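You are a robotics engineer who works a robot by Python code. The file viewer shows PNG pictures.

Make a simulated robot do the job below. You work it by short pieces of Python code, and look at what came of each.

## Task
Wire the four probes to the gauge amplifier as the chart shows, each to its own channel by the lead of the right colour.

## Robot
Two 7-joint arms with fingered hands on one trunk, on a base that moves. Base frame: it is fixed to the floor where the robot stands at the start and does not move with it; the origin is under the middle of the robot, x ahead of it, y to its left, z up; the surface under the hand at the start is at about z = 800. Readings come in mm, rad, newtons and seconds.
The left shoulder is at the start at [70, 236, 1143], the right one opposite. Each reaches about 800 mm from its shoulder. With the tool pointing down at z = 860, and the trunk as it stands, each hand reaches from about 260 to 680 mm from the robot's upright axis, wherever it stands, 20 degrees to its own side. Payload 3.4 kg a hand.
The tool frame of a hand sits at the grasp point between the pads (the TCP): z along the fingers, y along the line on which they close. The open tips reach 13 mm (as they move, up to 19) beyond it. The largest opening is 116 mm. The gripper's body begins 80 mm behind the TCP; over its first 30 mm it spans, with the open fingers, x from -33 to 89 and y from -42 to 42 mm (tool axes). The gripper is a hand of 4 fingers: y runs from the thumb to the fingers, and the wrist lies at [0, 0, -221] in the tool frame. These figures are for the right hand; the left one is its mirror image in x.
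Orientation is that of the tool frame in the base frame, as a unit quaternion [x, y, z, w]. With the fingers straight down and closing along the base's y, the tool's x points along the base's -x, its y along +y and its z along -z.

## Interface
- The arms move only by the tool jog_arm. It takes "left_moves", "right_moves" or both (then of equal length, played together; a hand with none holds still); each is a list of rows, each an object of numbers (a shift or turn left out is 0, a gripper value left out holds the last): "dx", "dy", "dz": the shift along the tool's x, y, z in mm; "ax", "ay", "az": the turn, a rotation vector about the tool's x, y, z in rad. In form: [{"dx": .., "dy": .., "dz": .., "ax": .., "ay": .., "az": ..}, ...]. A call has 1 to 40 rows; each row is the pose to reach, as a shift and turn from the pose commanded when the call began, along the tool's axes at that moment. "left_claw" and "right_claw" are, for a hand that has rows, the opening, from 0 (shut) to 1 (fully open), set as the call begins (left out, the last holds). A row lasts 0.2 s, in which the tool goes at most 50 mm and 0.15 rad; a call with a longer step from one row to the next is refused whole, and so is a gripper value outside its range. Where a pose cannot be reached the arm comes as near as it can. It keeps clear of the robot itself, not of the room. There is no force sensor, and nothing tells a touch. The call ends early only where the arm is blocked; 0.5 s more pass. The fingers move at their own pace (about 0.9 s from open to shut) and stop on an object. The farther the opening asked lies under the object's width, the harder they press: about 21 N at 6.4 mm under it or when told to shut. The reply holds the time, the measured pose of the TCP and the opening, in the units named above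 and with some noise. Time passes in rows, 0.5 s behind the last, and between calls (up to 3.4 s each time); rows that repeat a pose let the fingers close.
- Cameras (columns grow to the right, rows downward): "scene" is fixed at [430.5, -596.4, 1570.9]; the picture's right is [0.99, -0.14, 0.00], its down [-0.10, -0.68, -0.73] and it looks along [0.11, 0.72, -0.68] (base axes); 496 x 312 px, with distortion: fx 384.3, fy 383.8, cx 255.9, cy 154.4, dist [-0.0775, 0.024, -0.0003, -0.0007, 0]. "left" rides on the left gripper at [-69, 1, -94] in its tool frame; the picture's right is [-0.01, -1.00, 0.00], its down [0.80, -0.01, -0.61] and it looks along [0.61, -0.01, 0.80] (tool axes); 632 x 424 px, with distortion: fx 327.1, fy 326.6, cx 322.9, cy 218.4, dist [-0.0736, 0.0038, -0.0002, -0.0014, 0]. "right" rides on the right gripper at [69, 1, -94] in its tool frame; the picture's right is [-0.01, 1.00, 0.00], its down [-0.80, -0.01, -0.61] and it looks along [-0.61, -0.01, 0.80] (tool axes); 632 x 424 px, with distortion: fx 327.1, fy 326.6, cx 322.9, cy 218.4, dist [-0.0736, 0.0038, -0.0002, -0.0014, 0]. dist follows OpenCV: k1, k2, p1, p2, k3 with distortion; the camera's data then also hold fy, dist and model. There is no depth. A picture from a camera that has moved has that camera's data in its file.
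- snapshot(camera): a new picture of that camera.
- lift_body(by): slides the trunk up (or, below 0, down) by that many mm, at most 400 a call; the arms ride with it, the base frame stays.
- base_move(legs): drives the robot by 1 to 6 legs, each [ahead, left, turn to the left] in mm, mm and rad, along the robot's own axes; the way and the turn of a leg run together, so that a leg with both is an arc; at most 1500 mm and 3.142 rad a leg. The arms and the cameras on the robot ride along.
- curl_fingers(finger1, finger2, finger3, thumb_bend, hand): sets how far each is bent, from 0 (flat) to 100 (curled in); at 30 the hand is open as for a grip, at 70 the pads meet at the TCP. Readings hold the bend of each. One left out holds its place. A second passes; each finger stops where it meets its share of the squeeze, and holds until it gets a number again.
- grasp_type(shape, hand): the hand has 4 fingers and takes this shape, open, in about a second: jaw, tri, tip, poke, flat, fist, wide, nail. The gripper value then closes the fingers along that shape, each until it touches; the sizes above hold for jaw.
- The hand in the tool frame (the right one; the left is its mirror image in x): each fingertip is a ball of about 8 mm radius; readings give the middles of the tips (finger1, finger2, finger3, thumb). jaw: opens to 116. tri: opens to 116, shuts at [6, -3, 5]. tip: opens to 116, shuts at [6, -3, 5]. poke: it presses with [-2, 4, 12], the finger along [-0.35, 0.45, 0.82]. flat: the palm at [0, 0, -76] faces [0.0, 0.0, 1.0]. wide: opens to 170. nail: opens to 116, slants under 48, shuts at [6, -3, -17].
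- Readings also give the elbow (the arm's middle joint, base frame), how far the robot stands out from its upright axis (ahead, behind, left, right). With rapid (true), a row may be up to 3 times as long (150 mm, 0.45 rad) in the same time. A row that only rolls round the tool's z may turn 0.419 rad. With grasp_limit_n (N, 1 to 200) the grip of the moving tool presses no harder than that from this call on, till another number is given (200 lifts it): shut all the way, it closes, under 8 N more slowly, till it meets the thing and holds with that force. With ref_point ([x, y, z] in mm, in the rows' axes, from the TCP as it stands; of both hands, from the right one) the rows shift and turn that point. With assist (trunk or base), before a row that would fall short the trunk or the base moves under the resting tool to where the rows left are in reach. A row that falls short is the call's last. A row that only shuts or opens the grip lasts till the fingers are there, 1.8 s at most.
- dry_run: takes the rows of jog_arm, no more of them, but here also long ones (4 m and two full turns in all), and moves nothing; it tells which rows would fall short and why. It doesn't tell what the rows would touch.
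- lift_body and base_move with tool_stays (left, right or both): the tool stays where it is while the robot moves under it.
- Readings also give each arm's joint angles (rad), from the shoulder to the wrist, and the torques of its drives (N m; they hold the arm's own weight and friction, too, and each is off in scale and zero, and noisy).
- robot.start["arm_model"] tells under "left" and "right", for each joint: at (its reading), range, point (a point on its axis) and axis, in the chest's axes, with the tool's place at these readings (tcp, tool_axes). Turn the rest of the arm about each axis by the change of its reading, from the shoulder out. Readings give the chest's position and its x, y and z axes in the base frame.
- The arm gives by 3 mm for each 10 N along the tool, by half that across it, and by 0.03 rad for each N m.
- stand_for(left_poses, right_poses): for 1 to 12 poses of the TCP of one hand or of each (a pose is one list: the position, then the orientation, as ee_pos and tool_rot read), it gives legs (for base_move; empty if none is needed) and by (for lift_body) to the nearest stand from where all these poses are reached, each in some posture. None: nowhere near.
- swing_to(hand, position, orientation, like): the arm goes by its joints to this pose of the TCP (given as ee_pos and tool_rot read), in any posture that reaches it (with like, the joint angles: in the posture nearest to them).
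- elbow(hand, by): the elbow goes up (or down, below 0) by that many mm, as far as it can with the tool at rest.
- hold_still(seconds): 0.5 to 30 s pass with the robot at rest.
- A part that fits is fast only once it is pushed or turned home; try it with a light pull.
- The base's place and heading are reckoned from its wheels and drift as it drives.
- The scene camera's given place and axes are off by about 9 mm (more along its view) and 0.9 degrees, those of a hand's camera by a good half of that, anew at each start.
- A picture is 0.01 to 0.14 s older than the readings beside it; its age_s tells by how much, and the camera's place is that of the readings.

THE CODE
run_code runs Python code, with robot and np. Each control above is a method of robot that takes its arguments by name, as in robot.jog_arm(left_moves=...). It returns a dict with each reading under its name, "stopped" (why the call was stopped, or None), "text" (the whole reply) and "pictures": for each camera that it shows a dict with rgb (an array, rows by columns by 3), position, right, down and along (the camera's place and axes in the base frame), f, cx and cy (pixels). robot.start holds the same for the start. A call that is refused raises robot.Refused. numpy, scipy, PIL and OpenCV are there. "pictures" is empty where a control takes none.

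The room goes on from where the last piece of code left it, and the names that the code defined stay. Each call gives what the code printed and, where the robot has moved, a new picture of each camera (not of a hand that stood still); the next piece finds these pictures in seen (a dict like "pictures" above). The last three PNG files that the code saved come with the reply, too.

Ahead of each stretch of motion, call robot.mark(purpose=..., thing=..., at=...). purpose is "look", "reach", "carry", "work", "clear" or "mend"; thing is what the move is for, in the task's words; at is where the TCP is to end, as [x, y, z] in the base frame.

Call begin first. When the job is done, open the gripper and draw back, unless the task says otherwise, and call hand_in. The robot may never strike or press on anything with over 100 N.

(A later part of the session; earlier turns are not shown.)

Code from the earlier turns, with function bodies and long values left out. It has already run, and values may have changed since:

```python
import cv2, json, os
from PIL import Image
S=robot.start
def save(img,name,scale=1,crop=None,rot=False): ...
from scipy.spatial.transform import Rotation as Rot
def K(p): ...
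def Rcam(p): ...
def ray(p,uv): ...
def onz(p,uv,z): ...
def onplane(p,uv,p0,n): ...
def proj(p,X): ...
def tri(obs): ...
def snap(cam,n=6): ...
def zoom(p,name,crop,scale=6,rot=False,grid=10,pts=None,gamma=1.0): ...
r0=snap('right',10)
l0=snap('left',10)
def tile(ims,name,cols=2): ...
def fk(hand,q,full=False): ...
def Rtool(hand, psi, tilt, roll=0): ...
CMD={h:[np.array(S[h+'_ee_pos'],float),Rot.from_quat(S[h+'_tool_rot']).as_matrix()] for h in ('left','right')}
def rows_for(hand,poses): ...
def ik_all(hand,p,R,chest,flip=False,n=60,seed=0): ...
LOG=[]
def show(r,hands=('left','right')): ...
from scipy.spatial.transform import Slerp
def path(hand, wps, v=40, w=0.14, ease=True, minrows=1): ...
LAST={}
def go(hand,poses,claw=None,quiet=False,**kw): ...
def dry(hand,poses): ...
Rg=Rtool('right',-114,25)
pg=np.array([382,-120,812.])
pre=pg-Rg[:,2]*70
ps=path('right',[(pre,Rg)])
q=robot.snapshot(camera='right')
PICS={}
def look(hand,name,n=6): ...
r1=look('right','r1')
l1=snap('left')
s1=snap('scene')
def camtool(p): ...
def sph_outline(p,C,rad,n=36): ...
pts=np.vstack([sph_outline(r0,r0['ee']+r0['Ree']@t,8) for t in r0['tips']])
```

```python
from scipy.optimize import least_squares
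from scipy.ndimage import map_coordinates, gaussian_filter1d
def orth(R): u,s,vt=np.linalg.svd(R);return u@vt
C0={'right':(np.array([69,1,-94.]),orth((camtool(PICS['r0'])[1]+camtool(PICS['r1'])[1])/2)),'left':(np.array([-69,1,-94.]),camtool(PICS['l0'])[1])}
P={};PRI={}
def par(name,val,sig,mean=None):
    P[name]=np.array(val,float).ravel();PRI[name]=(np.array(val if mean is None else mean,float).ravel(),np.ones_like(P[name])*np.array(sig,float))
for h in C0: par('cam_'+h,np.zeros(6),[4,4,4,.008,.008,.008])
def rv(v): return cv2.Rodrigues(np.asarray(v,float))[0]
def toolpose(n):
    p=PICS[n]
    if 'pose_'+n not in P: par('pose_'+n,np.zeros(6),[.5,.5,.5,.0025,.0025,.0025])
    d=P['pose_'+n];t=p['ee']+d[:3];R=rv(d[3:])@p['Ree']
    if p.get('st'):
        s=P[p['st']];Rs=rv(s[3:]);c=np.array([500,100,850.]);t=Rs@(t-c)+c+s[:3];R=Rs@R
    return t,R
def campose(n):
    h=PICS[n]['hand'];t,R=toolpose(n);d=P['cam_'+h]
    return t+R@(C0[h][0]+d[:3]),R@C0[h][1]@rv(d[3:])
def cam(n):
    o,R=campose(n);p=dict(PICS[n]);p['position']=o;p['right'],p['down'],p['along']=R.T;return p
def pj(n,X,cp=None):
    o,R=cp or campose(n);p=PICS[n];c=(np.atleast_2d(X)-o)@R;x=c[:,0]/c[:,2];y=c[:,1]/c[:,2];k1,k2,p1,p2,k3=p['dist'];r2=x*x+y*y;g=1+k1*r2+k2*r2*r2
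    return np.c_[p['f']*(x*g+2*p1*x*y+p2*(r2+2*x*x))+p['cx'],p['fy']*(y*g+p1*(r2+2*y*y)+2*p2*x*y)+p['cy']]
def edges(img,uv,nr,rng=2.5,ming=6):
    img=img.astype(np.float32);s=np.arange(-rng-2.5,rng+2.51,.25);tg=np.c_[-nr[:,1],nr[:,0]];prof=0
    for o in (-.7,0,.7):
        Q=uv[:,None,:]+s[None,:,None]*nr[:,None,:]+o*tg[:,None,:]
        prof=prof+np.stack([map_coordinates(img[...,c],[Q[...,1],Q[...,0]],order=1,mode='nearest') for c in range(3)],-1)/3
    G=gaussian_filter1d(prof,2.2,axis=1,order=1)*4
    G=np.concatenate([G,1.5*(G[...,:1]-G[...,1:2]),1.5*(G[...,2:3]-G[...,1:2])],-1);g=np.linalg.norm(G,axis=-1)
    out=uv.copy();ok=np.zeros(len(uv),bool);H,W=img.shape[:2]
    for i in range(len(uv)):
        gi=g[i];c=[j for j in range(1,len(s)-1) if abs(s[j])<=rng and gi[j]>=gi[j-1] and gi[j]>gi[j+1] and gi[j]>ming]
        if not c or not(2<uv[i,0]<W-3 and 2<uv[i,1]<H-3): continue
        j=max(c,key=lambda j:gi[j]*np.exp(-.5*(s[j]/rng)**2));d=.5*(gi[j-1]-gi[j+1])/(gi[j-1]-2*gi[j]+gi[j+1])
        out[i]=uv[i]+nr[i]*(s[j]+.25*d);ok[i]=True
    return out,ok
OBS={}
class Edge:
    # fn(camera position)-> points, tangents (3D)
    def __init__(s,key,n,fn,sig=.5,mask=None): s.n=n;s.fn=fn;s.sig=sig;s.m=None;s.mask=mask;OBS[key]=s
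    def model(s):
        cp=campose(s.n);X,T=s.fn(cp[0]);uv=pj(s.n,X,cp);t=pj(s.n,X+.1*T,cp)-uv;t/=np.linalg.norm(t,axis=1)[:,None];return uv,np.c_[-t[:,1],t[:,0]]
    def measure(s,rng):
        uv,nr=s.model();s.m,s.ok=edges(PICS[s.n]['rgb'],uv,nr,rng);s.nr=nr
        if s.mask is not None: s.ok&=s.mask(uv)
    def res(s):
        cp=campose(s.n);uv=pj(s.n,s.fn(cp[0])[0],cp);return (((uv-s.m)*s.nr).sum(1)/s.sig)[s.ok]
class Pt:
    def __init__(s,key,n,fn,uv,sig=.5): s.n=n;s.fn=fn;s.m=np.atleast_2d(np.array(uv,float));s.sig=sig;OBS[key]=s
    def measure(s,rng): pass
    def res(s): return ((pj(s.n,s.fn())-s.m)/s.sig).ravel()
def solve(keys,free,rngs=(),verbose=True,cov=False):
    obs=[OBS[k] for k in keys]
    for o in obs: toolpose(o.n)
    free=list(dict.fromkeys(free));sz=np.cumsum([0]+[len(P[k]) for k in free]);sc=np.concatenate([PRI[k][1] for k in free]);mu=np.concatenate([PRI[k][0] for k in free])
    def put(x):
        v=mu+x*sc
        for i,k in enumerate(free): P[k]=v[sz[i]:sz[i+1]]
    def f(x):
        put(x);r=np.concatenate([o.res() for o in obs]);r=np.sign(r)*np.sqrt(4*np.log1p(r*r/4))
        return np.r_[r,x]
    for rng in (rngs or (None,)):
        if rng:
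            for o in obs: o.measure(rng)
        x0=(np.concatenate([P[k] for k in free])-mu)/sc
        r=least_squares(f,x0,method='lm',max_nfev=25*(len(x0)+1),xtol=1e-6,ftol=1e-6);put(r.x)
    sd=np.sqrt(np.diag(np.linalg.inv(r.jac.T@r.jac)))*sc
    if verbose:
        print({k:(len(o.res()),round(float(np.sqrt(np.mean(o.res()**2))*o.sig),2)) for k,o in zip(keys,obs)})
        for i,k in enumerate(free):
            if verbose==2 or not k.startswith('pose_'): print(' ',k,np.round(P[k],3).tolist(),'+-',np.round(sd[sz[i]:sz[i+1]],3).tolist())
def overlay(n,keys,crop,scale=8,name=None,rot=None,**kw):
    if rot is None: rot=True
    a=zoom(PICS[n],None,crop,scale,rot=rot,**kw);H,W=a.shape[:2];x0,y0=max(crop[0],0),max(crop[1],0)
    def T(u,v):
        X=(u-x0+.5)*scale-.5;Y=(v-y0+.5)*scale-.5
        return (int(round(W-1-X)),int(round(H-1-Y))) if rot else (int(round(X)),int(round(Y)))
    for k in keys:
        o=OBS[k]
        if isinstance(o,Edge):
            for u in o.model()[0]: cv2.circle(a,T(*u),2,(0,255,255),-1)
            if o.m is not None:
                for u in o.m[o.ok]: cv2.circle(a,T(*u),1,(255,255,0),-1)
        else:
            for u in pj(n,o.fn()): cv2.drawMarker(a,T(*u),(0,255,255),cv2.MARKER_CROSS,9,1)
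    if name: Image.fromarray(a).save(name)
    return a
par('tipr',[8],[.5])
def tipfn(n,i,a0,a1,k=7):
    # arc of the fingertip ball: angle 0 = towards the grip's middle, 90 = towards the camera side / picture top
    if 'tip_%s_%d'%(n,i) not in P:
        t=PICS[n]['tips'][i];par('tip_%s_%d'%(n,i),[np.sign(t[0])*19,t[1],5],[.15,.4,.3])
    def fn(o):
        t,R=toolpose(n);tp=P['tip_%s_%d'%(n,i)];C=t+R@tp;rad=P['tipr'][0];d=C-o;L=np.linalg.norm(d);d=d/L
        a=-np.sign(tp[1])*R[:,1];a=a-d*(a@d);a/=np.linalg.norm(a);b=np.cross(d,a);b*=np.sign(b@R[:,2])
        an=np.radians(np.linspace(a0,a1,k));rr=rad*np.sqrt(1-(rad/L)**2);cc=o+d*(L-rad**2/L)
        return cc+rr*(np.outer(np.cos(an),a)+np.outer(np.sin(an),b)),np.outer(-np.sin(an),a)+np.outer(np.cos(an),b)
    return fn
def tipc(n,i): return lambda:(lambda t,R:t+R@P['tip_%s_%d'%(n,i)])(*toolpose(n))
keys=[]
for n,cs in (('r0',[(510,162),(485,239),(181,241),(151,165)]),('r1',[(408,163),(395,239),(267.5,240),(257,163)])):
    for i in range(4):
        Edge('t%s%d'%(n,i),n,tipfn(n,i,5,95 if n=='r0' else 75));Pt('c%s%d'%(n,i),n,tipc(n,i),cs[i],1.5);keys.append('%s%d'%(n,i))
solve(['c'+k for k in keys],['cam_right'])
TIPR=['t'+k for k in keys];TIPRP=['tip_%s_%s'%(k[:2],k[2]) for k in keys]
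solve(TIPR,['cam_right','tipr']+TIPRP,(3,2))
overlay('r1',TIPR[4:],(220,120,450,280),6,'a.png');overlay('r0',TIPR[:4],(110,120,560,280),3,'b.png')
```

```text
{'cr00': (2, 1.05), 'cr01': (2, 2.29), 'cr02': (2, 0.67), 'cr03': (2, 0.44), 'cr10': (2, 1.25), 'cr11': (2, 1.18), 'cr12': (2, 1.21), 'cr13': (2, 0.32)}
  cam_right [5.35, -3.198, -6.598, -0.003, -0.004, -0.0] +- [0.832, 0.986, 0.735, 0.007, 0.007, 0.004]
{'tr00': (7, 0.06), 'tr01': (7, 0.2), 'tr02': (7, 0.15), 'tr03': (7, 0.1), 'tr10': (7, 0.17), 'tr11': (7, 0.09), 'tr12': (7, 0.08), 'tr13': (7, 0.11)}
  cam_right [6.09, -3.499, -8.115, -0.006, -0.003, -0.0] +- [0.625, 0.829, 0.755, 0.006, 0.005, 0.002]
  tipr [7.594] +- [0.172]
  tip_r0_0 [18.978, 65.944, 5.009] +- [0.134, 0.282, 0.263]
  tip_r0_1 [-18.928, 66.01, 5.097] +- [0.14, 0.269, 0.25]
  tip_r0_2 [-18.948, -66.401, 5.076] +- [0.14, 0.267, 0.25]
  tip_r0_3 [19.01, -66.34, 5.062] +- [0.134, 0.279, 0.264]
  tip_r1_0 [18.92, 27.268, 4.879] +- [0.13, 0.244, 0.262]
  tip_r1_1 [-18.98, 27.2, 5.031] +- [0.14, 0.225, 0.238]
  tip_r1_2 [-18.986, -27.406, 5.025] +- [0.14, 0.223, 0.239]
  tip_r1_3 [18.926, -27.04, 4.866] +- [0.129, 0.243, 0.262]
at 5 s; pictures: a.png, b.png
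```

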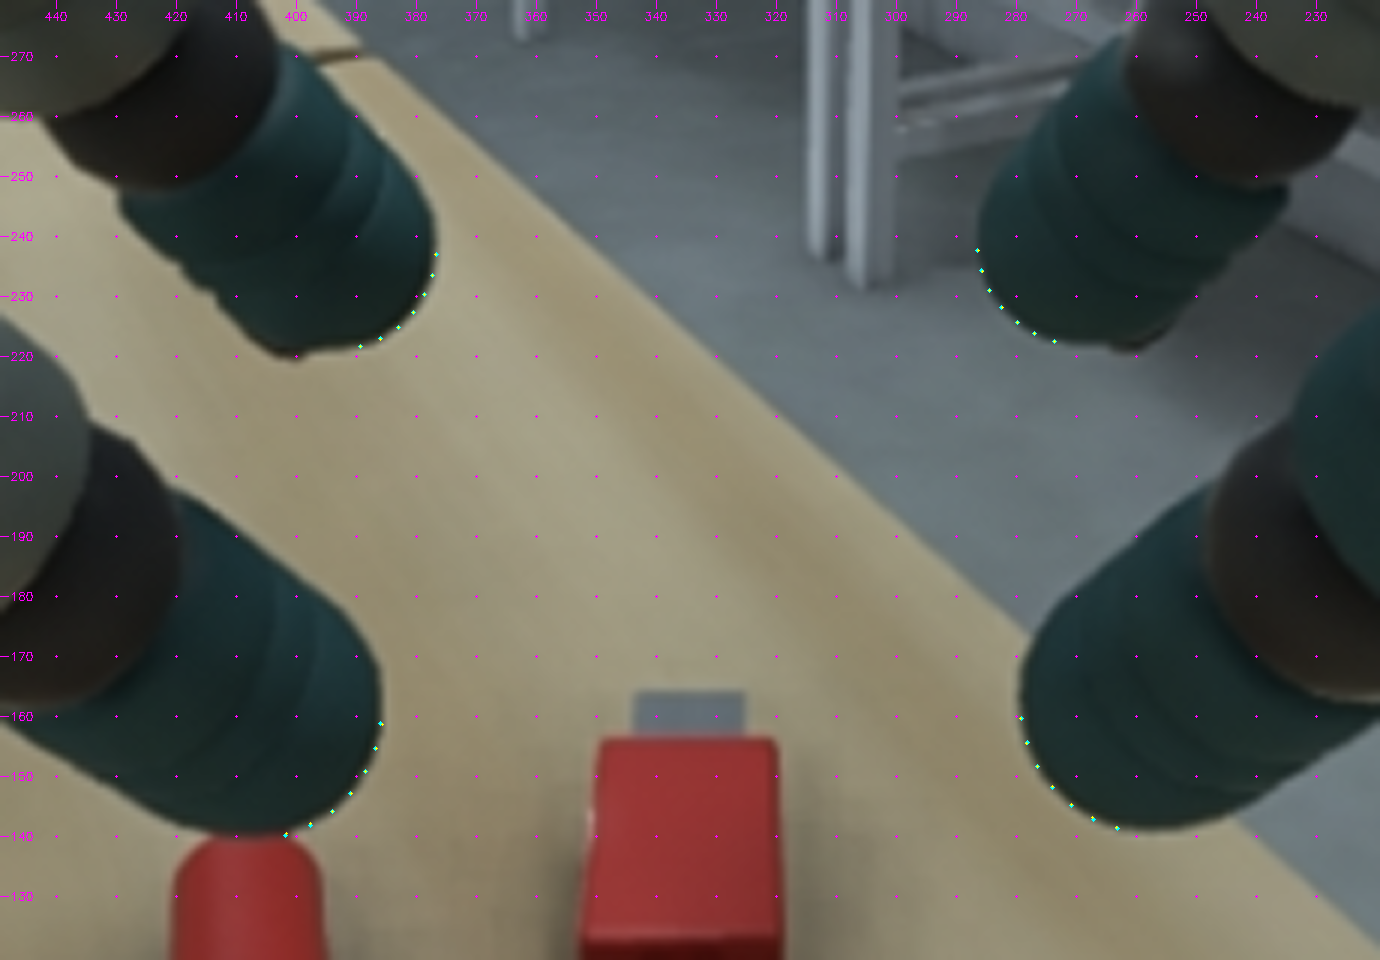

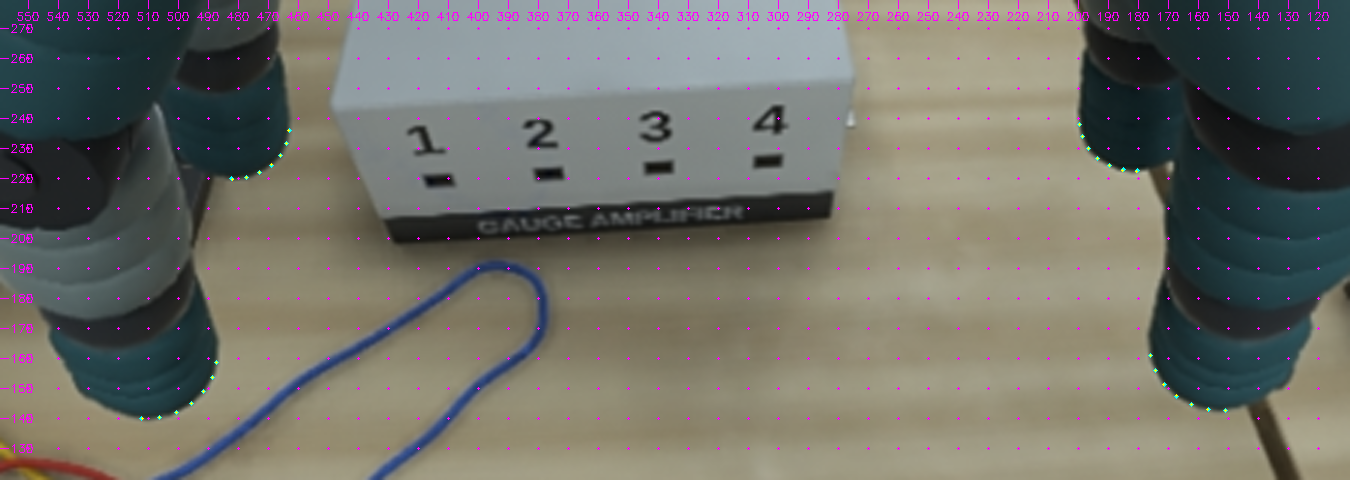

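```python
par('usb',[30,18,11,11,12,4.5,.9],[3,2,2,2,1.5,1,.3]);par('bar',[28,13,9,5,.8],[3,2,2,1,.3]);par('table',[800],[10])
def Rypr(y,p,r):
    cy,sy,cp,sp,cr,sr=np.cos(y),np.sin(y),np.cos(p),np.sin(p),np.cos(r),np.sin(r)
    return np.array([[cy*cp,cy*sp*sr-sy*cr,cy*sp*cr+sy*sr],[sy*cp,sy*sp*sr+cy*cr,sy*sp*cr-cy*sr],[-sp,cp*sr,cp*cr]])
def lying(name,kind):
    def f():
        x,y,yaw,dz,pit,rol=P[name];h=P['usb'][2]/2 if kind=='usb' else P['bar'][1]/2
        return np.array([x,y,P['table'][0]+h+dz]),Rypr(yaw,pit,rol)
    return f
def newlying(name,x,y,psi): par(name,[x,y,np.radians(psi),0,0,0],[20,20,.3,.1,.008,.004])
def hit_box(o,X,lo,hi):
    d=X-o;d=np.where(abs(d)<1e-9,1e-9,d);t0=(lo-o)/d;t1=(hi-o)/d;a=np.minimum(t0,t1).max(1);b=np.maximum(t0,t1).min(1);return (a<b)&(a<1)&(b>0)
def box_edges(o,lo,hi,r,ns,sel=None):
    # edges of a rounded box seen from o (box axes); sel fixes the list
    X=[];T=[];ids=[]
    for ax in range(3):
        a,b=[k for k in range(3) if k!=ax]
        for sa in (-1,1):
            for sb in (-1,1):
                ca=hi[a] if sa>0 else lo[a];cb=hi[b] if sb>0 else lo[b]
                va=(o[a]-ca)*sa>0;vb=(o[b]-cb)*sb>0
                if sel is None:
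                    if not(va or vb): continue
                    mode=va and vb
                else:
                    if (ax,sa,sb) not in sel: continue
                    mode=sel[(ax,sa,sb)]
                if mode: na=nb=.7071
                else:
                    da,db=(ca-o[a])*sa,(cb-o[b])*sb;na,nb=abs(db),abs(da);q=np.hypot(na,nb);na/=q;nb/=q
                x=np.zeros((ns[ax],3));x[:,a]=ca+sa*r*(na-1);x[:,b]=cb+sb*r*(nb-1);m=min(r+1.2,(hi[ax]-lo[ax])*.35);x[:,ax]=lo[ax]+m+(hi[ax]-lo[ax]-2*m)*(np.arange(ns[ax])+.5)/ns[ax]
                X.append(x);T.append(np.tile(np.eye(3)[ax],(ns[ax],1)));ids.append(((ax,sa,sb),mode))
    return np.vstack(X),np.vstack(T),dict(ids)
def tips_hide(n,X):
    o=campose(n)[0];t,R=toolpose(n);hid=np.zeros(len(X),bool);d=X-o;L=np.linalg.norm(d,axis=1);d=d/L[:,None]
    for tp in PICS[n]['tips']:
        sl=np.interp(abs(tp[1]),[8,27,66],[.62,.5,.1])
        for s in np.arange(0,45,3.):
            C=t+R@(tp+s*np.array([0,np.sign(tp[1])*sl,-np.sqrt(1-sl*sl)]));a=d@(C-o);hid|=(a<L+2)&(np.linalg.norm((C-o)-a[:,None]*d,axis=1)<8.6+s*.06)
    return hid
class Plug(Edge):
    def __init__(s,key,n,kind,pose,sig=.5,mask=None): s.n=n;s.kind=kind;s.pose=pose;s.sig=sig;s.m=None;s.mask=mask;s.sel=None;OBS[key]=s
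    def local(s,o,fresh=False):
        if s.kind=='usb':
            L,W,H,l,w,h,r=P['usb'];lo,hi=np.array([-L,-W/2,-H/2]),np.array([0,W/2,H/2])
            X,T,a=box_edges(o,lo,hi,r,(9,7,3),None if fresh else s.sel[0]);X2,T2,b=box_edges(o,np.array([0,-w/2,-h/2]),np.array([l,w/2,h/2]),.3,(5,6,1),None if fresh else s.sel[1])
            if fresh:
                s.sel=(a,b);v1=~hit_box(o,X,np.array([-L-12,-4.3,-4.3]),np.array([-L,4.3,4.3]))&~hit_box(o,X,np.array([-L-60,-3,-6]),np.array([-L,3,2.5]))&~hit_box(o,X,np.array([0,-w/2-.7,-h/2-.7]),np.array([l+.7,w/2+.7,h/2+.7]))
                s.vis=np.r_[v1,~hit_box(o,X2,lo-.5,hi+.5)&(X2[:,2]>-h/4)]
            return np.vstack([X,X2]),np.vstack([T,T2])
        L,D,l,d,r=P['bar'];X=[];T=[];q=np.hypot(o[1],o[2]);a0=np.arctan2(o[2],o[1]);ex=np.array([1.,0,0])
        def arc(x,R,an): X.append(np.c_[np.full(len(an),x),R*np.cos(an),R*np.sin(an)]);T.append(np.c_[0*an,-np.sin(an),np.cos(an)])
        for R,x0,x1,k in ((D/2,-L+2,-2,10),(d/2,1,l-1.2,5)):
            for sg in (-1,1):
                an=a0+sg*np.arccos(R/q);X.append(np.c_[np.linspace(x0,x1,k),np.full(k,R*np.cos(an)),np.full(k,R*np.sin(an))]);T.append(np.tile(ex,(k,1)))
        near=a0+np.radians(np.linspace(-60,60,7));c=.29*r
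        arc(-c,D/2-c,near);arc(-L+c,D/2-c,near);arc(l-.15,d/2-.15,a0+np.radians(np.linspace(-45,45,4)))
        X=np.vstack(X);T=np.vstack(T)
        if fresh:
            v=np.ones(len(X),bool);pin=X[:,0]>.5
            if o[0]<0:
                Y=X+(o-X)*(X[:,:1]/(X[:,:1]-o[0]));v&=~(pin&(np.hypot(Y[:,1],Y[:,2])<D/2+.6))
            s.vis=v
        return X,T
    def fn(s,o,fresh=False):
        t,R=s.pose();X,T=s.local(R.T@(o-t),fresh or s.sel is None and s.kind=='usb');return t+X@R.T,T@R.T
    def measure(s,rng):
        X,_=s.fn(campose(s.n)[0],True);Edge.measure(s,rng);s.ok&=s.vis&~tips_hide(s.n,X)
def loc(pose,fn): return lambda:(lambda t,R:t+np.array(fn())@R.T)(*pose())
def usbtop(): L,W,H,l,w,h,r=P['usb'];return [[-L,W/2,H/2],[-L,-W/2,H/2],[0,W/2,H/2],[0,-W/2,H/2]]
newlying('redU',372,-135,-114);newlying('redB',427,-133,-99)
RU=lying('redU','usb');RB=lying('redB','bar')
Pt('p1','r1',loc(RU,usbtop),[(352.6,123),(318.8,123.3),(349.8,156.6),(319.8,156.6)],1)
Pt('p2','r0',loc(RU,lambda:usbtop()[::2]),[(339.3,13.5),(315.5,2)],1)
Pt('p3','r1',loc(RB,lambda:[[-P['bar'][0],0,0]]),[(407,92)],1)
Pt('p4','r0',loc(RB,lambda:[[-P['bar'][0],0,0],[0,0,0],[P['bar'][2],0,0]]),[(341,41.7),(315.7,37.3),(307.5,36)],1)
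solve(TIPR+['p1','p2','p3','p4'],['cam_right','tipr','table','redU','redB','usb','bar','pose_r0','pose_r1']+TIPRP,verbose=False)
for n in ('r0','r1'): Plug('redU'+n,n,'usb',RU);Plug('redB'+n,n,'bar',RB)
KR=TIPR+['redUr0','redUr1','redBr0','redBr1'];FR=['cam_right','tipr','table','redU','redB','usb','bar','pose_r0','pose_r1']+TIPRP
solve(KR,FR,(2.5,1.5))
overlay('r1',['redUr1','redBr1'],(305,70,435,180),10,'a.png');overlay('r0',['redUr0','redBr0'],(295,0,365,60),12,'b.png')
```

```text
{'tr00': (7, 0.05), 'tr01': (7, 0.2), 'tr02': (7, 0.16), 'tr03': (7, 0.09), 'tr10': (7, 0.18), 'tr11': (7, 0.09), 'tr12': (7, 0.09), 'tr13': (7, 0.11), 'redUr0': (14, 0.18), 'redUr1': (50, 0.2), 'redBr0': (48, 0.24), 'redBr1': (27, 0.17)}
  cam_right [5.912, -4.177, -8.231, -0.004, 0.002, 0.001] +- [0.389, 0.675, 0.482, 0.003, 0.004, 0.002]
  tipr [7.584] +- [0.168]
  table [801.086] +- [1.337]
  redU [379.936, -133.71, -1.979, 0.021, 0.003, 0.001] +- [0.749, 1.165, 0.006, 0.099, 0.008, 0.004]
  redB [423.461, -138.373, -1.749, -0.021, -0.003, -0.0] +- [0.568, 1.116, 0.006, 0.099, 0.007, 0.004]
  usb [28.706, 17.779, 13.9, 13.199, 11.687, 4.96, 1.005] +- [0.472, 0.206, 0.356, 0.726, 0.33, 0.945, 0.288]
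  bar [30.049, 13.732, 7.498, 3.111, 0.922] +- [0.346, 0.145, 0.357, 0.32, 0.286]
  tip_r0_0 [18.974, 66.008, 4.982] +- [0.134, 0.261, 0.26]
  tip_r0_1 [-18.94, 66.094, 5.032] +- [0.139, 0.261, 0.244]
  tip_r0_2 [-18.928, -66.299, 5.172] +- [0.139, 0.257, 0.24]
  tip_r0_3 [19.001, -66.293, 5.06] +- [0.134, 0.261, 0.262]
  tip_r1_0 [18.917, 27.212, 4.881] +- [0.129, 0.239, 0.261]
  tip_r1_1 [-18.983, 27.198, 5.021] +- [0.14, 0.225, 0.237]
  tip_r1_2 [-18.975, -27.388, 5.064] +- [0.139, 0.222, 0.236]
  tip_r1_3 [18.922, -27.105, 4.853] +- [0.129, 0.237, 0.261]
at 5 s; pictures: a.png, b.png
```

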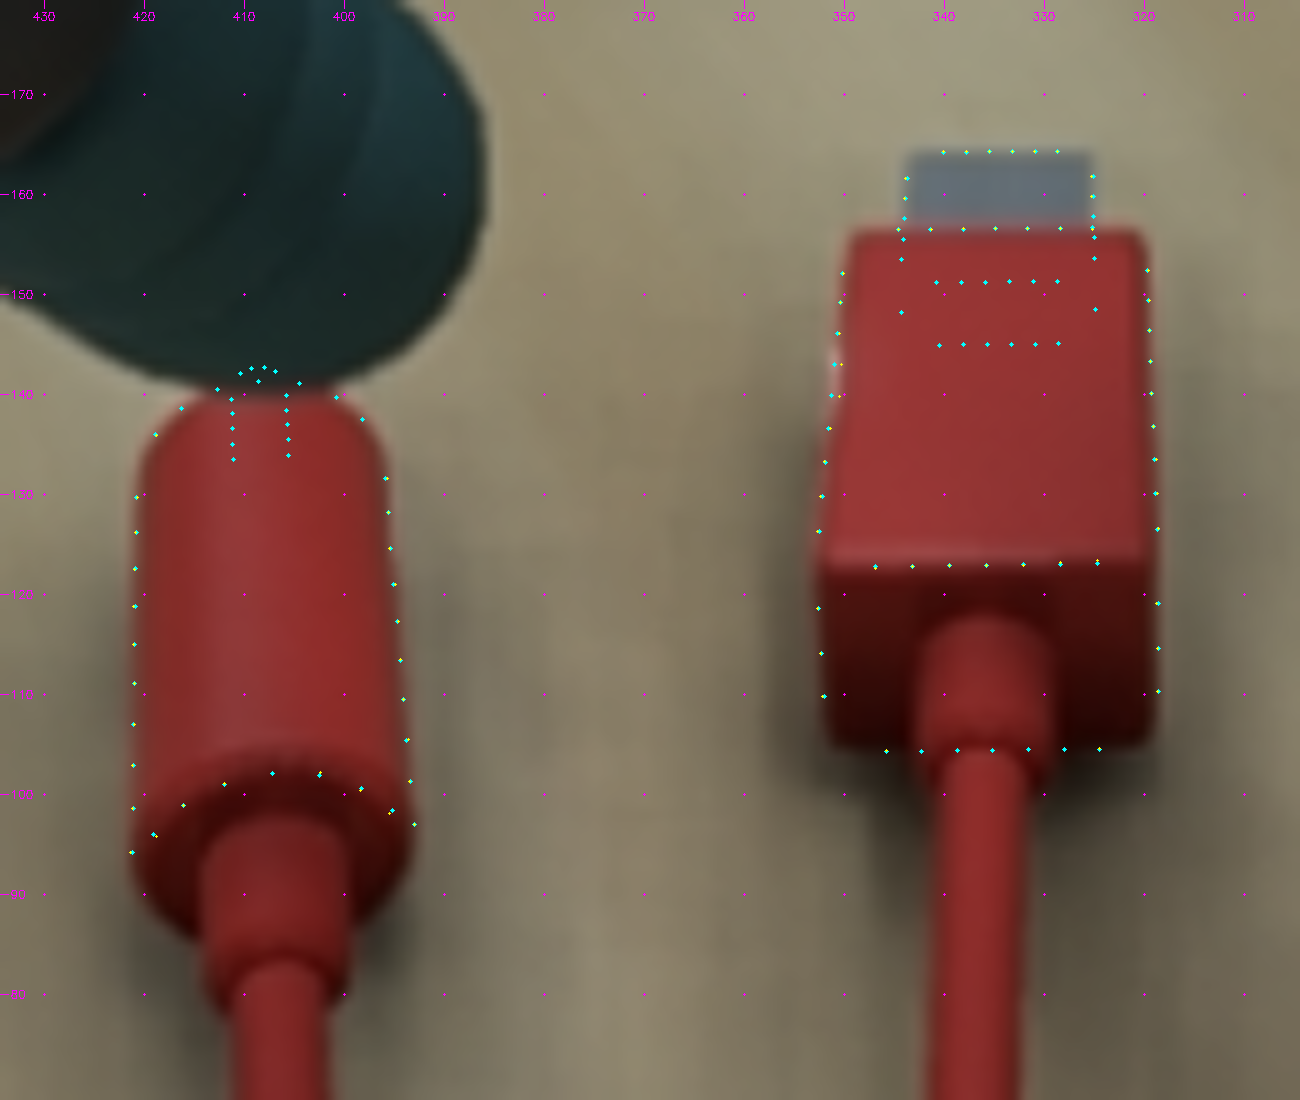

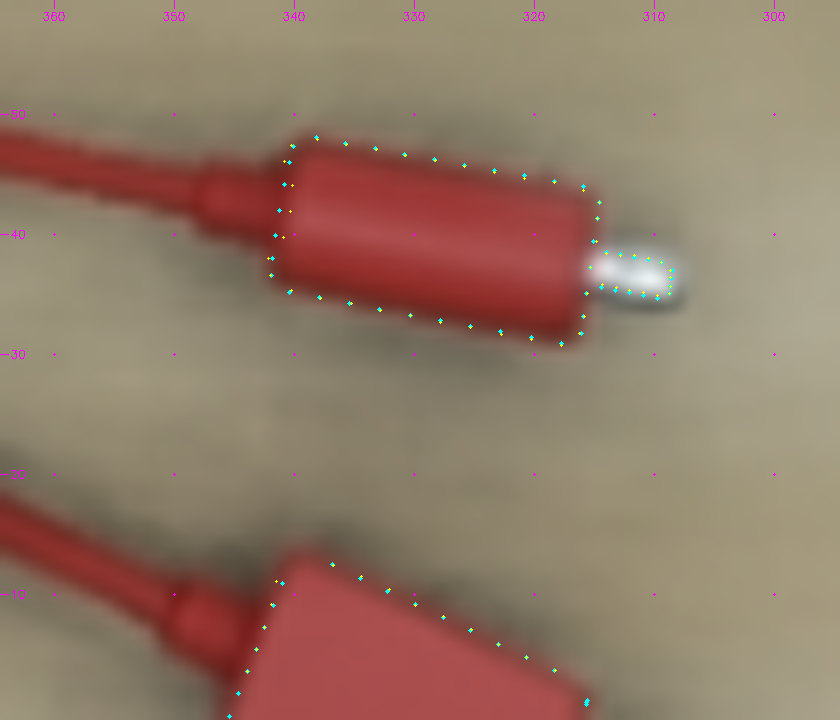

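```python
# amplifier: origin at the middle of the socket row on the face; x into the box
par('amp',[660,-80,850,np.radians(3.3)],[20,20,20,.05]);par('ampd',[52,13,6.5,115,50,150],[2,2,2,5,10,10])  # pitch, hole w, hole h, half width, top over sockets, depth
def ampframe(): a=P['amp'];return a[:3],Rypr(a[3],0,0)
def sockU(ch): t,R=ampframe();return t+R@np.array([0,(2.5-ch)*P['ampd'][0],0]),R
def seg(a,b,k): a=np.array(a,float);b=np.array(b,float);s=(np.arange(k)+.5)/k;return a+np.outer(s,b-a),np.tile((b-a)/np.linalg.norm(b-a),(k,1))
def cat(L): return np.vstack([a for a,b in L]),np.vstack([b for a,b in L])
def holesU(chs):
    def fn(o):
        t,R=ampframe();pit,w,h=P['ampd'][:3];L=[]
        for ch in chs:
            y=(2.5-ch)*pit
            for s in (-1,1): L+=[seg([0,y-w*.4,s*h/2],[0,y+w*.4,s*h/2],4),seg([0,y+s*w/2,-h*.2],[0,y+s*w/2,h*.2],2)]
        X,T=cat(L);return t+X@R.T,T@R.T
    return fn
def ampcorn():
    t,R=ampframe();pit,w,h,hw,top,dep=P['ampd'];b=P['table'][0]-t[2]
    return t+np.array([[0,hw,top],[0,-hw,top],[dep,-hw,top],[dep,hw,top],[0,-hw,b],[0,hw,b]])@R.T
Pt('ampc_r0','r0',ampcorn,[(449.3,242.8),(274.5,252.7),(289.3,321),(434,314),(282.7,207),(428,198.3)],.7)
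Pt('amph_r0','r0',lambda:np.array([sockU(c)[0] for c in (1,2,3,4)]),[(413,219.3),(376.5,221.5),(339.8,223.6),(303.3,225.8)],.3)
solve(['ampc_r0','amph_r0'],['amp','ampd'])
print([sockU(c)[0] for c in (1,2,3,4)])
def grasp_pose(hand,pose,back=19,dz=.7,tilt=0):
    t,R=pose();psi=np.degrees(np.arctan2(R[1,0],R[0,0]));Rt=Rtool(hand,psi,tilt);sx=-19 if hand=='right' else 19
    pin=t-R[:,0]*back;pin[2]=P['table'][0]+8+dz
    return pin-Rt@np.array([sx,0,5]),Rt
pg,Rg=grasp_pose('right',RU);print(pg)
s3,Ra=sockU(3);Ri=Rtool('right',np.degrees(P['amp'][3]),0)
dry('right',[(pg,Rg),([500,-110,900],Rtool('right',-50,0)),(s3-Ra[:,0]*80+[0,0,6],Ri),(s3-Ra[:,0]*38+[0,0,6],Ri),(s3-Ra[:,0]*30+[0,0,6],Ri),(s3-Ra[:,0]*20+[0,0,6],Ri),(s3-Ra[:,0]*10+[0,0,6],Ri),(s3+[0,0,6],Ri)])
```

```text
{'ampc_r0': (12, 0.47), 'amph_r0': (8, 0.04)}
  amp [658.165, -81.451, 852.091, 0.06] +- [0.925, 0.254, 1.218, 0.003]
  ampd [52.875, 13.0, 6.5, 115.307, 54.322, 152.515] +- [0.257, 2.0, 2.0, 0.577, 1.013, 1.875]
[array([653.4,  -2.3, 852.1]), array([656.6, -55.1, 852.1]), array([ 659.8, -107.8,  852.1]), array([ 662.9, -160.6,  852.1])]
[395.  -98.8 814.8]
right hand would fall short: row 6, 7, 8 (row 6: the arm is stretched; short by 6.0 mm and 0.0 rad; no clear posture reaches the last pose from here; it does with the base 100.0 mm ahead and 0.0 to the left; it does with the tool turned by [0.384, -0.349, 0.0] rad about the base axes; with assist the robot looks for a place from which the rows are in reach)
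right fingertips at the last pose, as now bent (base frame): [[639.0, -81.0, 853.0], [677.0, -79.0, 853.0], [680.0, -133.0, 853.0], [642.0, -135.0, 854.0]]
at 5 s; pictures: scene
```

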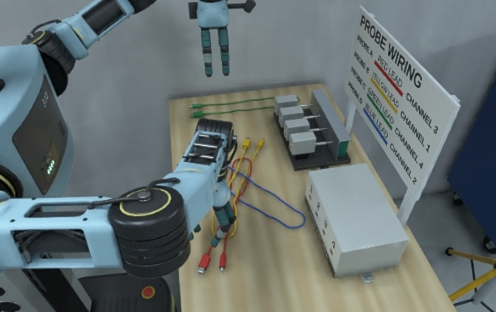

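```python
zoom(s1,'a.png',(0,180,200,312),7,gamma=.6)
for z in (150,200,250,300,350): print(z,onz(s1,(120,274),z),onz(s1,(171,300),z),onz(s1,(148,293),z), onz(l0,(320,165),z),onz(l0,(447,160),z),onz(l0,(380,217),z))
print(onz(s1,(180,300),800),onz(s1,(169,101),800),onz(s1,(325,84),800))
zoom(r1,'b.png',(0,0,200,150),6,rot=True,gamma=.6)
print(robot.stand_for(right_poses=[list(pg)+list(Rot.from_matrix(Rg).as_quat()),list(s3-Ra[:,0]*25+[0,0,6])+list(Rot.from_matrix(Ri).as_quat())])['text'])
```

```text
150 [ -6.9 273.3 150. ] [203.1 131.8 150. ] [112.4 173.4 150. ] [-55.  214.9 150. ] [ -28.4 -253.6  150. ] [-294.2  -33.8  150. ]
200 [  8.5 242.7 200. ] [211.1 106.2 200. ] [123.6 146.3 200. ] [-28.3 214.6 200. ] [  -3.  -232.1  200. ] [-256.4  -22.5  200. ]
250 [ 23.9 212.1 250. ] [219.1  80.6 250. ] [134.8 119.2 250. ] [ -1.6 214.4 250. ] [  22.5 -210.6  250. ] [-218.6  -11.2  250. ]
300 [ 39.3 181.5 300. ] [227.1  55.  300. ] [146.   92.1 300. ] [ 25.1 214.1 300. ] [  48.  -189.1  300. ] [-180.7    0.   300. ]
350 [ 54.7 150.9 350. ] [235.1  29.3 350. ] [157.1  65.  350. ] [ 51.8 213.8 350. ] [  73.5 -167.6  350. ] [-142.9   11.3  350. ]
[ 326.  -203.8  800. ] [290.1 530.2 800. ] [855.  556.7 800. ]
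legs: [[150.0, 0.0, 0.0]]
by: 0.0
at 5 s; pictures: scene, a.png, b.png
```

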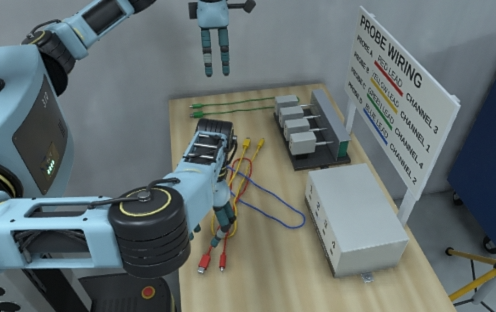

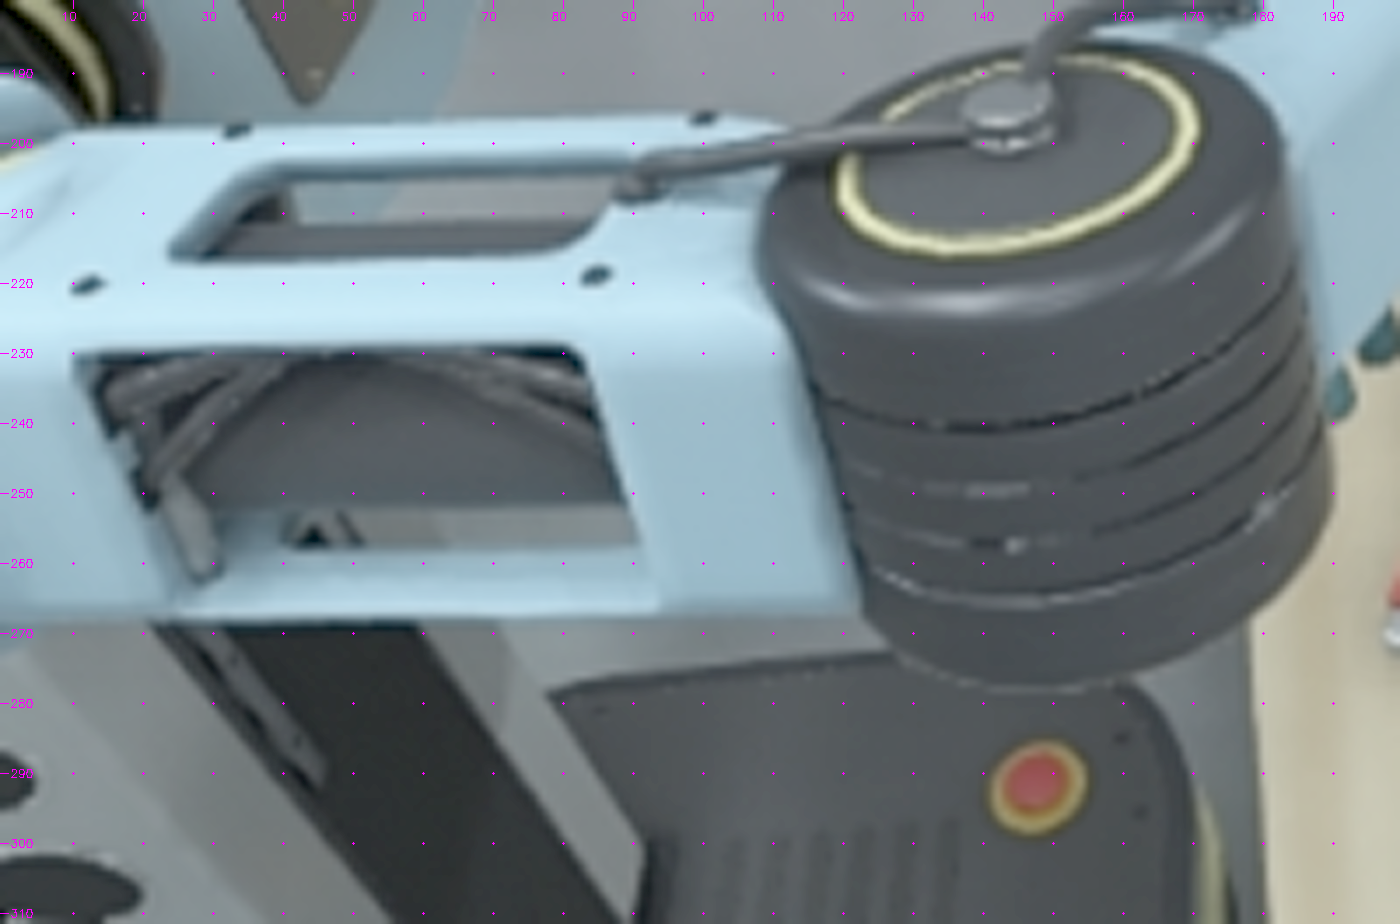

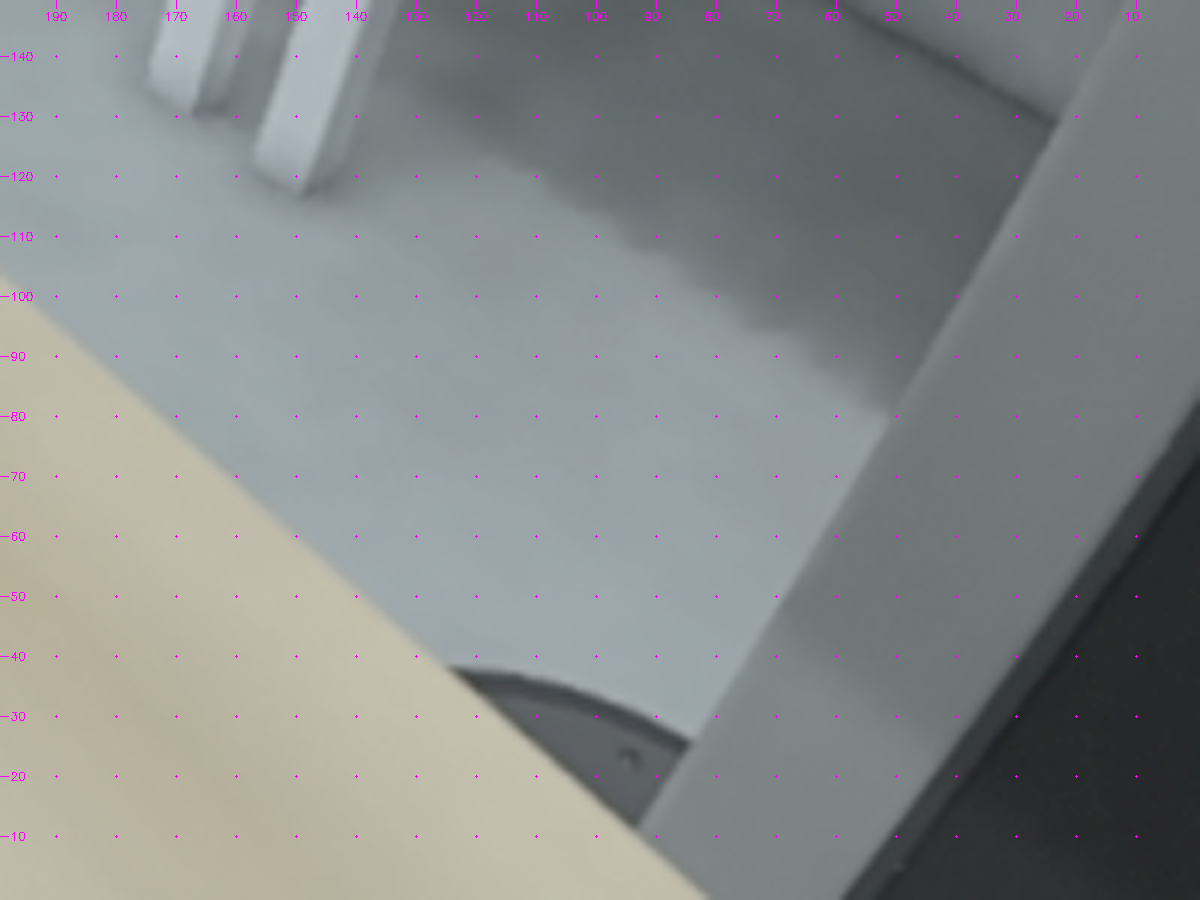

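```python
robot.mark(purpose='reach',thing='red lead, flat plug',at=pg.tolist())
r=go('right',path('right',[(pg+[0,0,22],Rg)],v=25,w=.12,ease=False)+[(pg+[0,0,z],Rg) for z in (12,5,1,0)],claw=0.21)
r2=look('right','r2')
Plug('redUr2','r2','usb',RU);Plug('redBr2','r2','bar',RB)
overlay('r2',['redUr2','redBr2'],(220,110,480,310),5,'a.png')
```

```text
t 7.5 stopped None
right pos [394.7 -98.  814.8] err [-0.3  0.8  0. ] rot err deg [ 0.   0.2 -0. ] w 24.8 bend [62.0, 62.0, 62.0, 62.0]
   tips [[18.8, 19.8, 3.9], [-18.7, 20.2, 3.7], [-19.2, -19.9, 4.5], [18.4, -19.7, 5.3]] 
   q [1.58, 0.625, -1.925, 1.972, 1.436, -1.246, 1.775] elbow [305.4, -374.8, 1138.2] tq [11.88, 0.48, 4.01, -0.09, -0.13, 0.04, 0.01]
chest [3.4, 0.2, 1145.9] base [-1.0, 1.5, 0.0] out [547.0, 263.0, 484.0, 442.0]
at 8 s; pictures: scene, right, a.png
```

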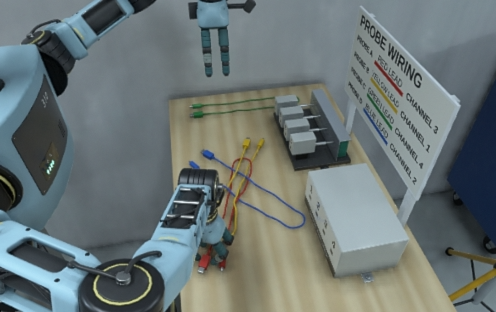

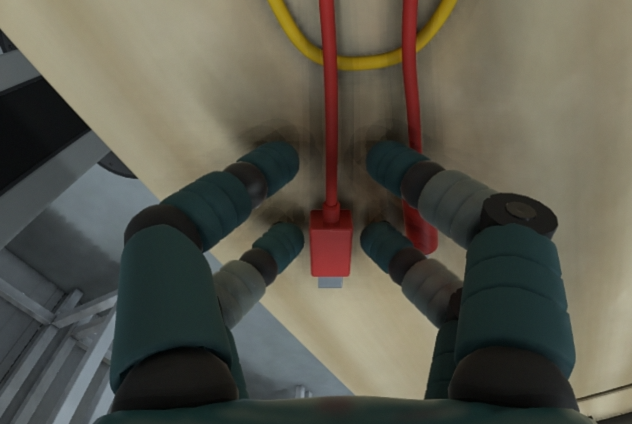

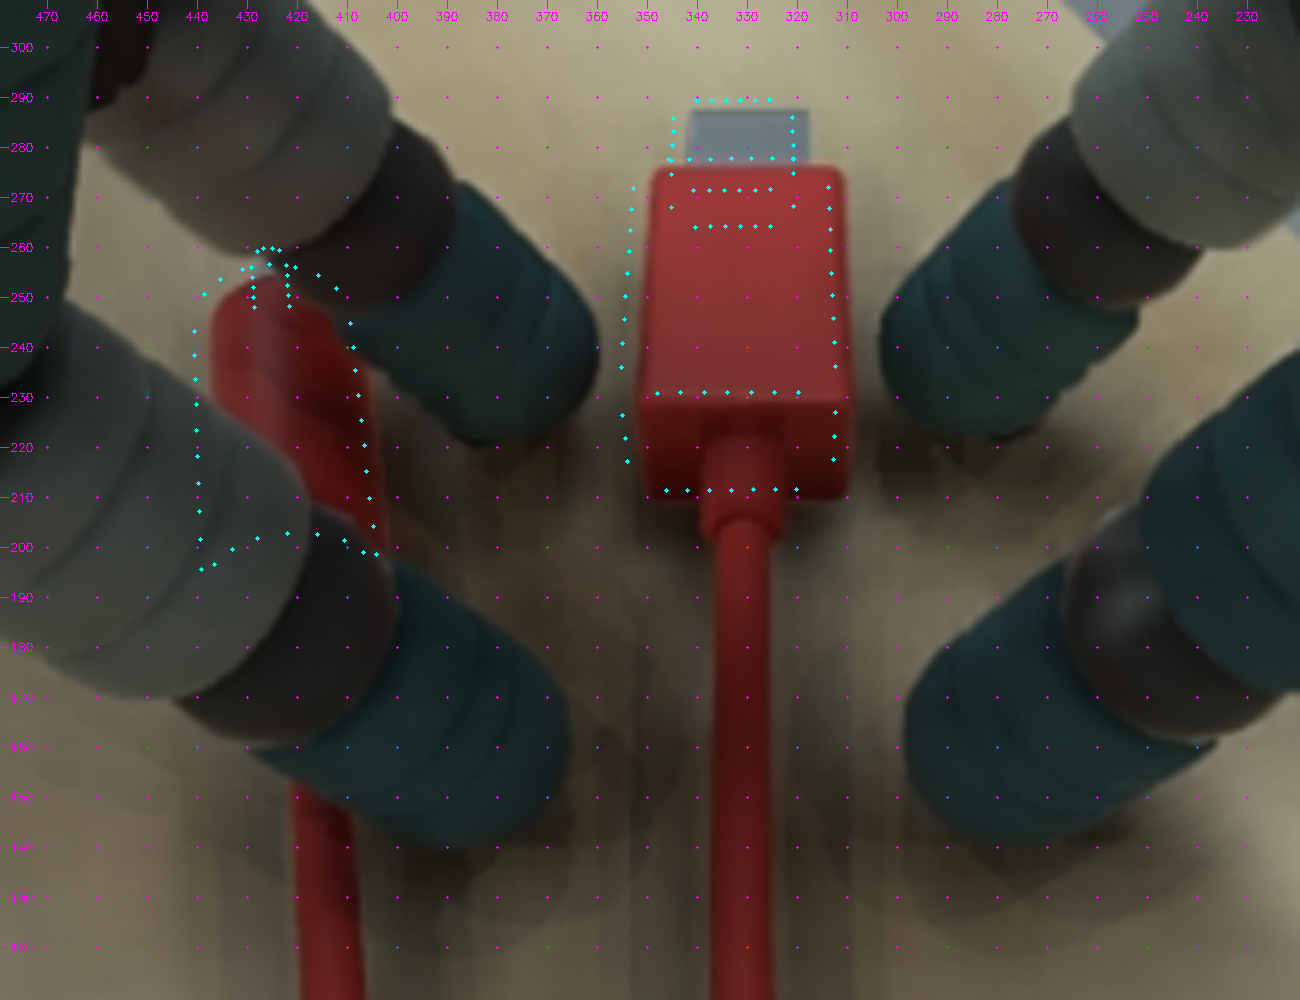

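```python
solve(['redUr2'],['pose_r2'],(5,2.5),verbose=False)
for i in range(4): Edge('tr2%d'%i,'r2',tipfn('r2',i,0,60))
KR+=['redUr2','redBr2']+['tr2%d'%i for i in range(4)];FR+=['pose_r2']+['tip_r2_%d'%i for i in range(4)]
solve(KR,FR,(2.5,1.5),verbose=2)
def inhand(n,pose):
    t,R=toolpose(n);a,B=pose();Rn=np.diag([-1,1,-1.]) if PICS[n]['hand']=='right' else np.diag([1,-1,-1.])
    Rh=R@Rn;return Rh.T@(a-t),np.degrees(Rot.from_matrix(Rh.T@B).as_euler('ZYX'))
print(inhand('r2',RU),toolpose('r2')[0])
```

```text
{'tr00': (7, 0.04), 'tr01': (7, 0.23), 'tr02': (7, 0.16), 'tr03': (7, 0.08), 'tr10': (7, 0.15), 'tr11': (7, 0.13), 'tr12': (7, 0.11), 'tr13': (7, 0.09), 'redUr0': (14, 0.17), 'redUr1': (50, 0.23), 'redBr0': (48, 0.24), 'redBr1': (28, 0.36), 'redUr2': (52, 0.14), 'redBr2': (10, 0.32), 'tr20': (7, 0.27), 'tr21': (7, 0.12), 'tr22': (7, 0.14), 'tr23': (7, 0.17)}
  cam_right [5.907, -3.986, -8.339, -0.003, 0.001, 0.0] +- [0.353, 0.554, 0.425, 0.003, 0.004, 0.002]
  tipr [7.627] +- [0.135]
  table [800.501] +- [1.089]
  redU [379.326, -133.474, -1.981, 0.02, 0.005, 0.0] +- [0.562, 0.955, 0.004, 0.098, 0.007, 0.004]
  redB [423.041, -138.051, -1.749, -0.019, -0.002, 0.0] +- [0.406, 0.933, 0.006, 0.098, 0.007, 0.004]
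  usb [28.945, 17.87, 13.917, 12.885, 11.991, 5.151, 0.967] +- [0.392, 0.166, 0.302, 0.624, 0.203, 0.925, 0.283]
  bar [30.051, 13.743, 7.517, 3.114, 0.938] +- [0.328, 0.128, 0.35, 0.32, 0.283]
  pose_r0 [-0.079, 0.302, 0.057, 0.002, 0.0, -0.0] +- [0.481, 0.475, 0.495, 0.002, 0.002, 0.002]
  pose_r1 [-0.374, 0.341, -0.222, 0.0, 0.001, -0.0] +- [0.383, 0.403, 0.383, 0.002, 0.002, 0.002]
  tip_r0_0 [19.009, 66.141, 5.004] +- [0.131, 0.246, 0.255]
  tip_r0_1 [-18.915, 66.216, 5.073] +- [0.138, 0.248, 0.236]
  tip_r0_2 [-18.922, -66.281, 5.194] +- [0.138, 0.242, 0.233]
  tip_r0_3 [19.014, -66.289, 5.086] +- [0.132, 0.244, 0.258]
  tip_r1_0 [18.938, 27.341, 4.905] +- [0.128, 0.204, 0.258]
  tip_r1_1 [-18.967, 27.318, 5.056] +- [0.139, 0.202, 0.232]
  tip_r1_2 [-18.965, -27.332, 5.103] +- [0.139, 0.199, 0.232]
  tip_r1_3 [18.94, -27.051, 4.892] +- [0.128, 0.202, 0.259]
  pose_r2 [0.451, -0.641, 0.163, -0.0, -0.0, 0.0] +- [0.362, 0.372, 0.392, 0.002, 0.002, 0.002]
  tip_r2_0 [18.909, 19.728, 4.831] +- [0.132, 0.205, 0.264]
  tip_r2_1 [-19.024, 19.816, 4.952] +- [0.141, 0.196, 0.243]
  tip_r2_2 [-19.014, -19.82, 4.96] +- [0.141, 0.193, 0.244]
  tip_r2_3 [18.981, -19.833, 4.959] +- [0.131, 0.203, 0.264]
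(array([38.2, -0.7, -7.5]), array([-0.1,  0.3,  0.2])) [395.2 -98.6 815. ]
at 8 s; pictures: none, as the robot has not moved
```

```python
robot.mark(purpose='reach',thing='red lead, flat plug',at=(pg-[0,0,1.2]).tolist())
p=pg-[0,0,1.2]+Rg@np.array([0,-.4,0])
r=go('right',[(p,Rg)]*3,claw=0.08)
r3=look('right','r3')
Plug('redUr3','r3','usb',RU)
overlay('r3',['redUr3'],(220,110,480,310),5,'a.png')
```

```text
t 8.7 stopped None
right pos [394.6 -98.7 813.9] err [-0.1 -0.   0.3] rot err deg [-0.   0.3 -0. ] w 13.6 bend [71.0, 66.0, 66.0, 67.0]
   tips [[18.5, 8.2, 1.6], [-18.7, 14.1, 3.7], [-19.3, -14.7, 3.8], [19.1, -9.0, 2.0]] 
   q [1.576, 0.625, -1.927, 1.97, 1.433, -1.244, 1.777] elbow [308.1, -375.7, 1136.2] tq [12.38, -0.74, 4.12, 0.08, -0.01, -0.06, 0.05]
chest [3.4, 0.2, 1145.9] base [-1.0, 1.5, 0.0] out [547.0, 263.0, 484.0, 442.0]
at 9 s; pictures: scene, right, a.png
```

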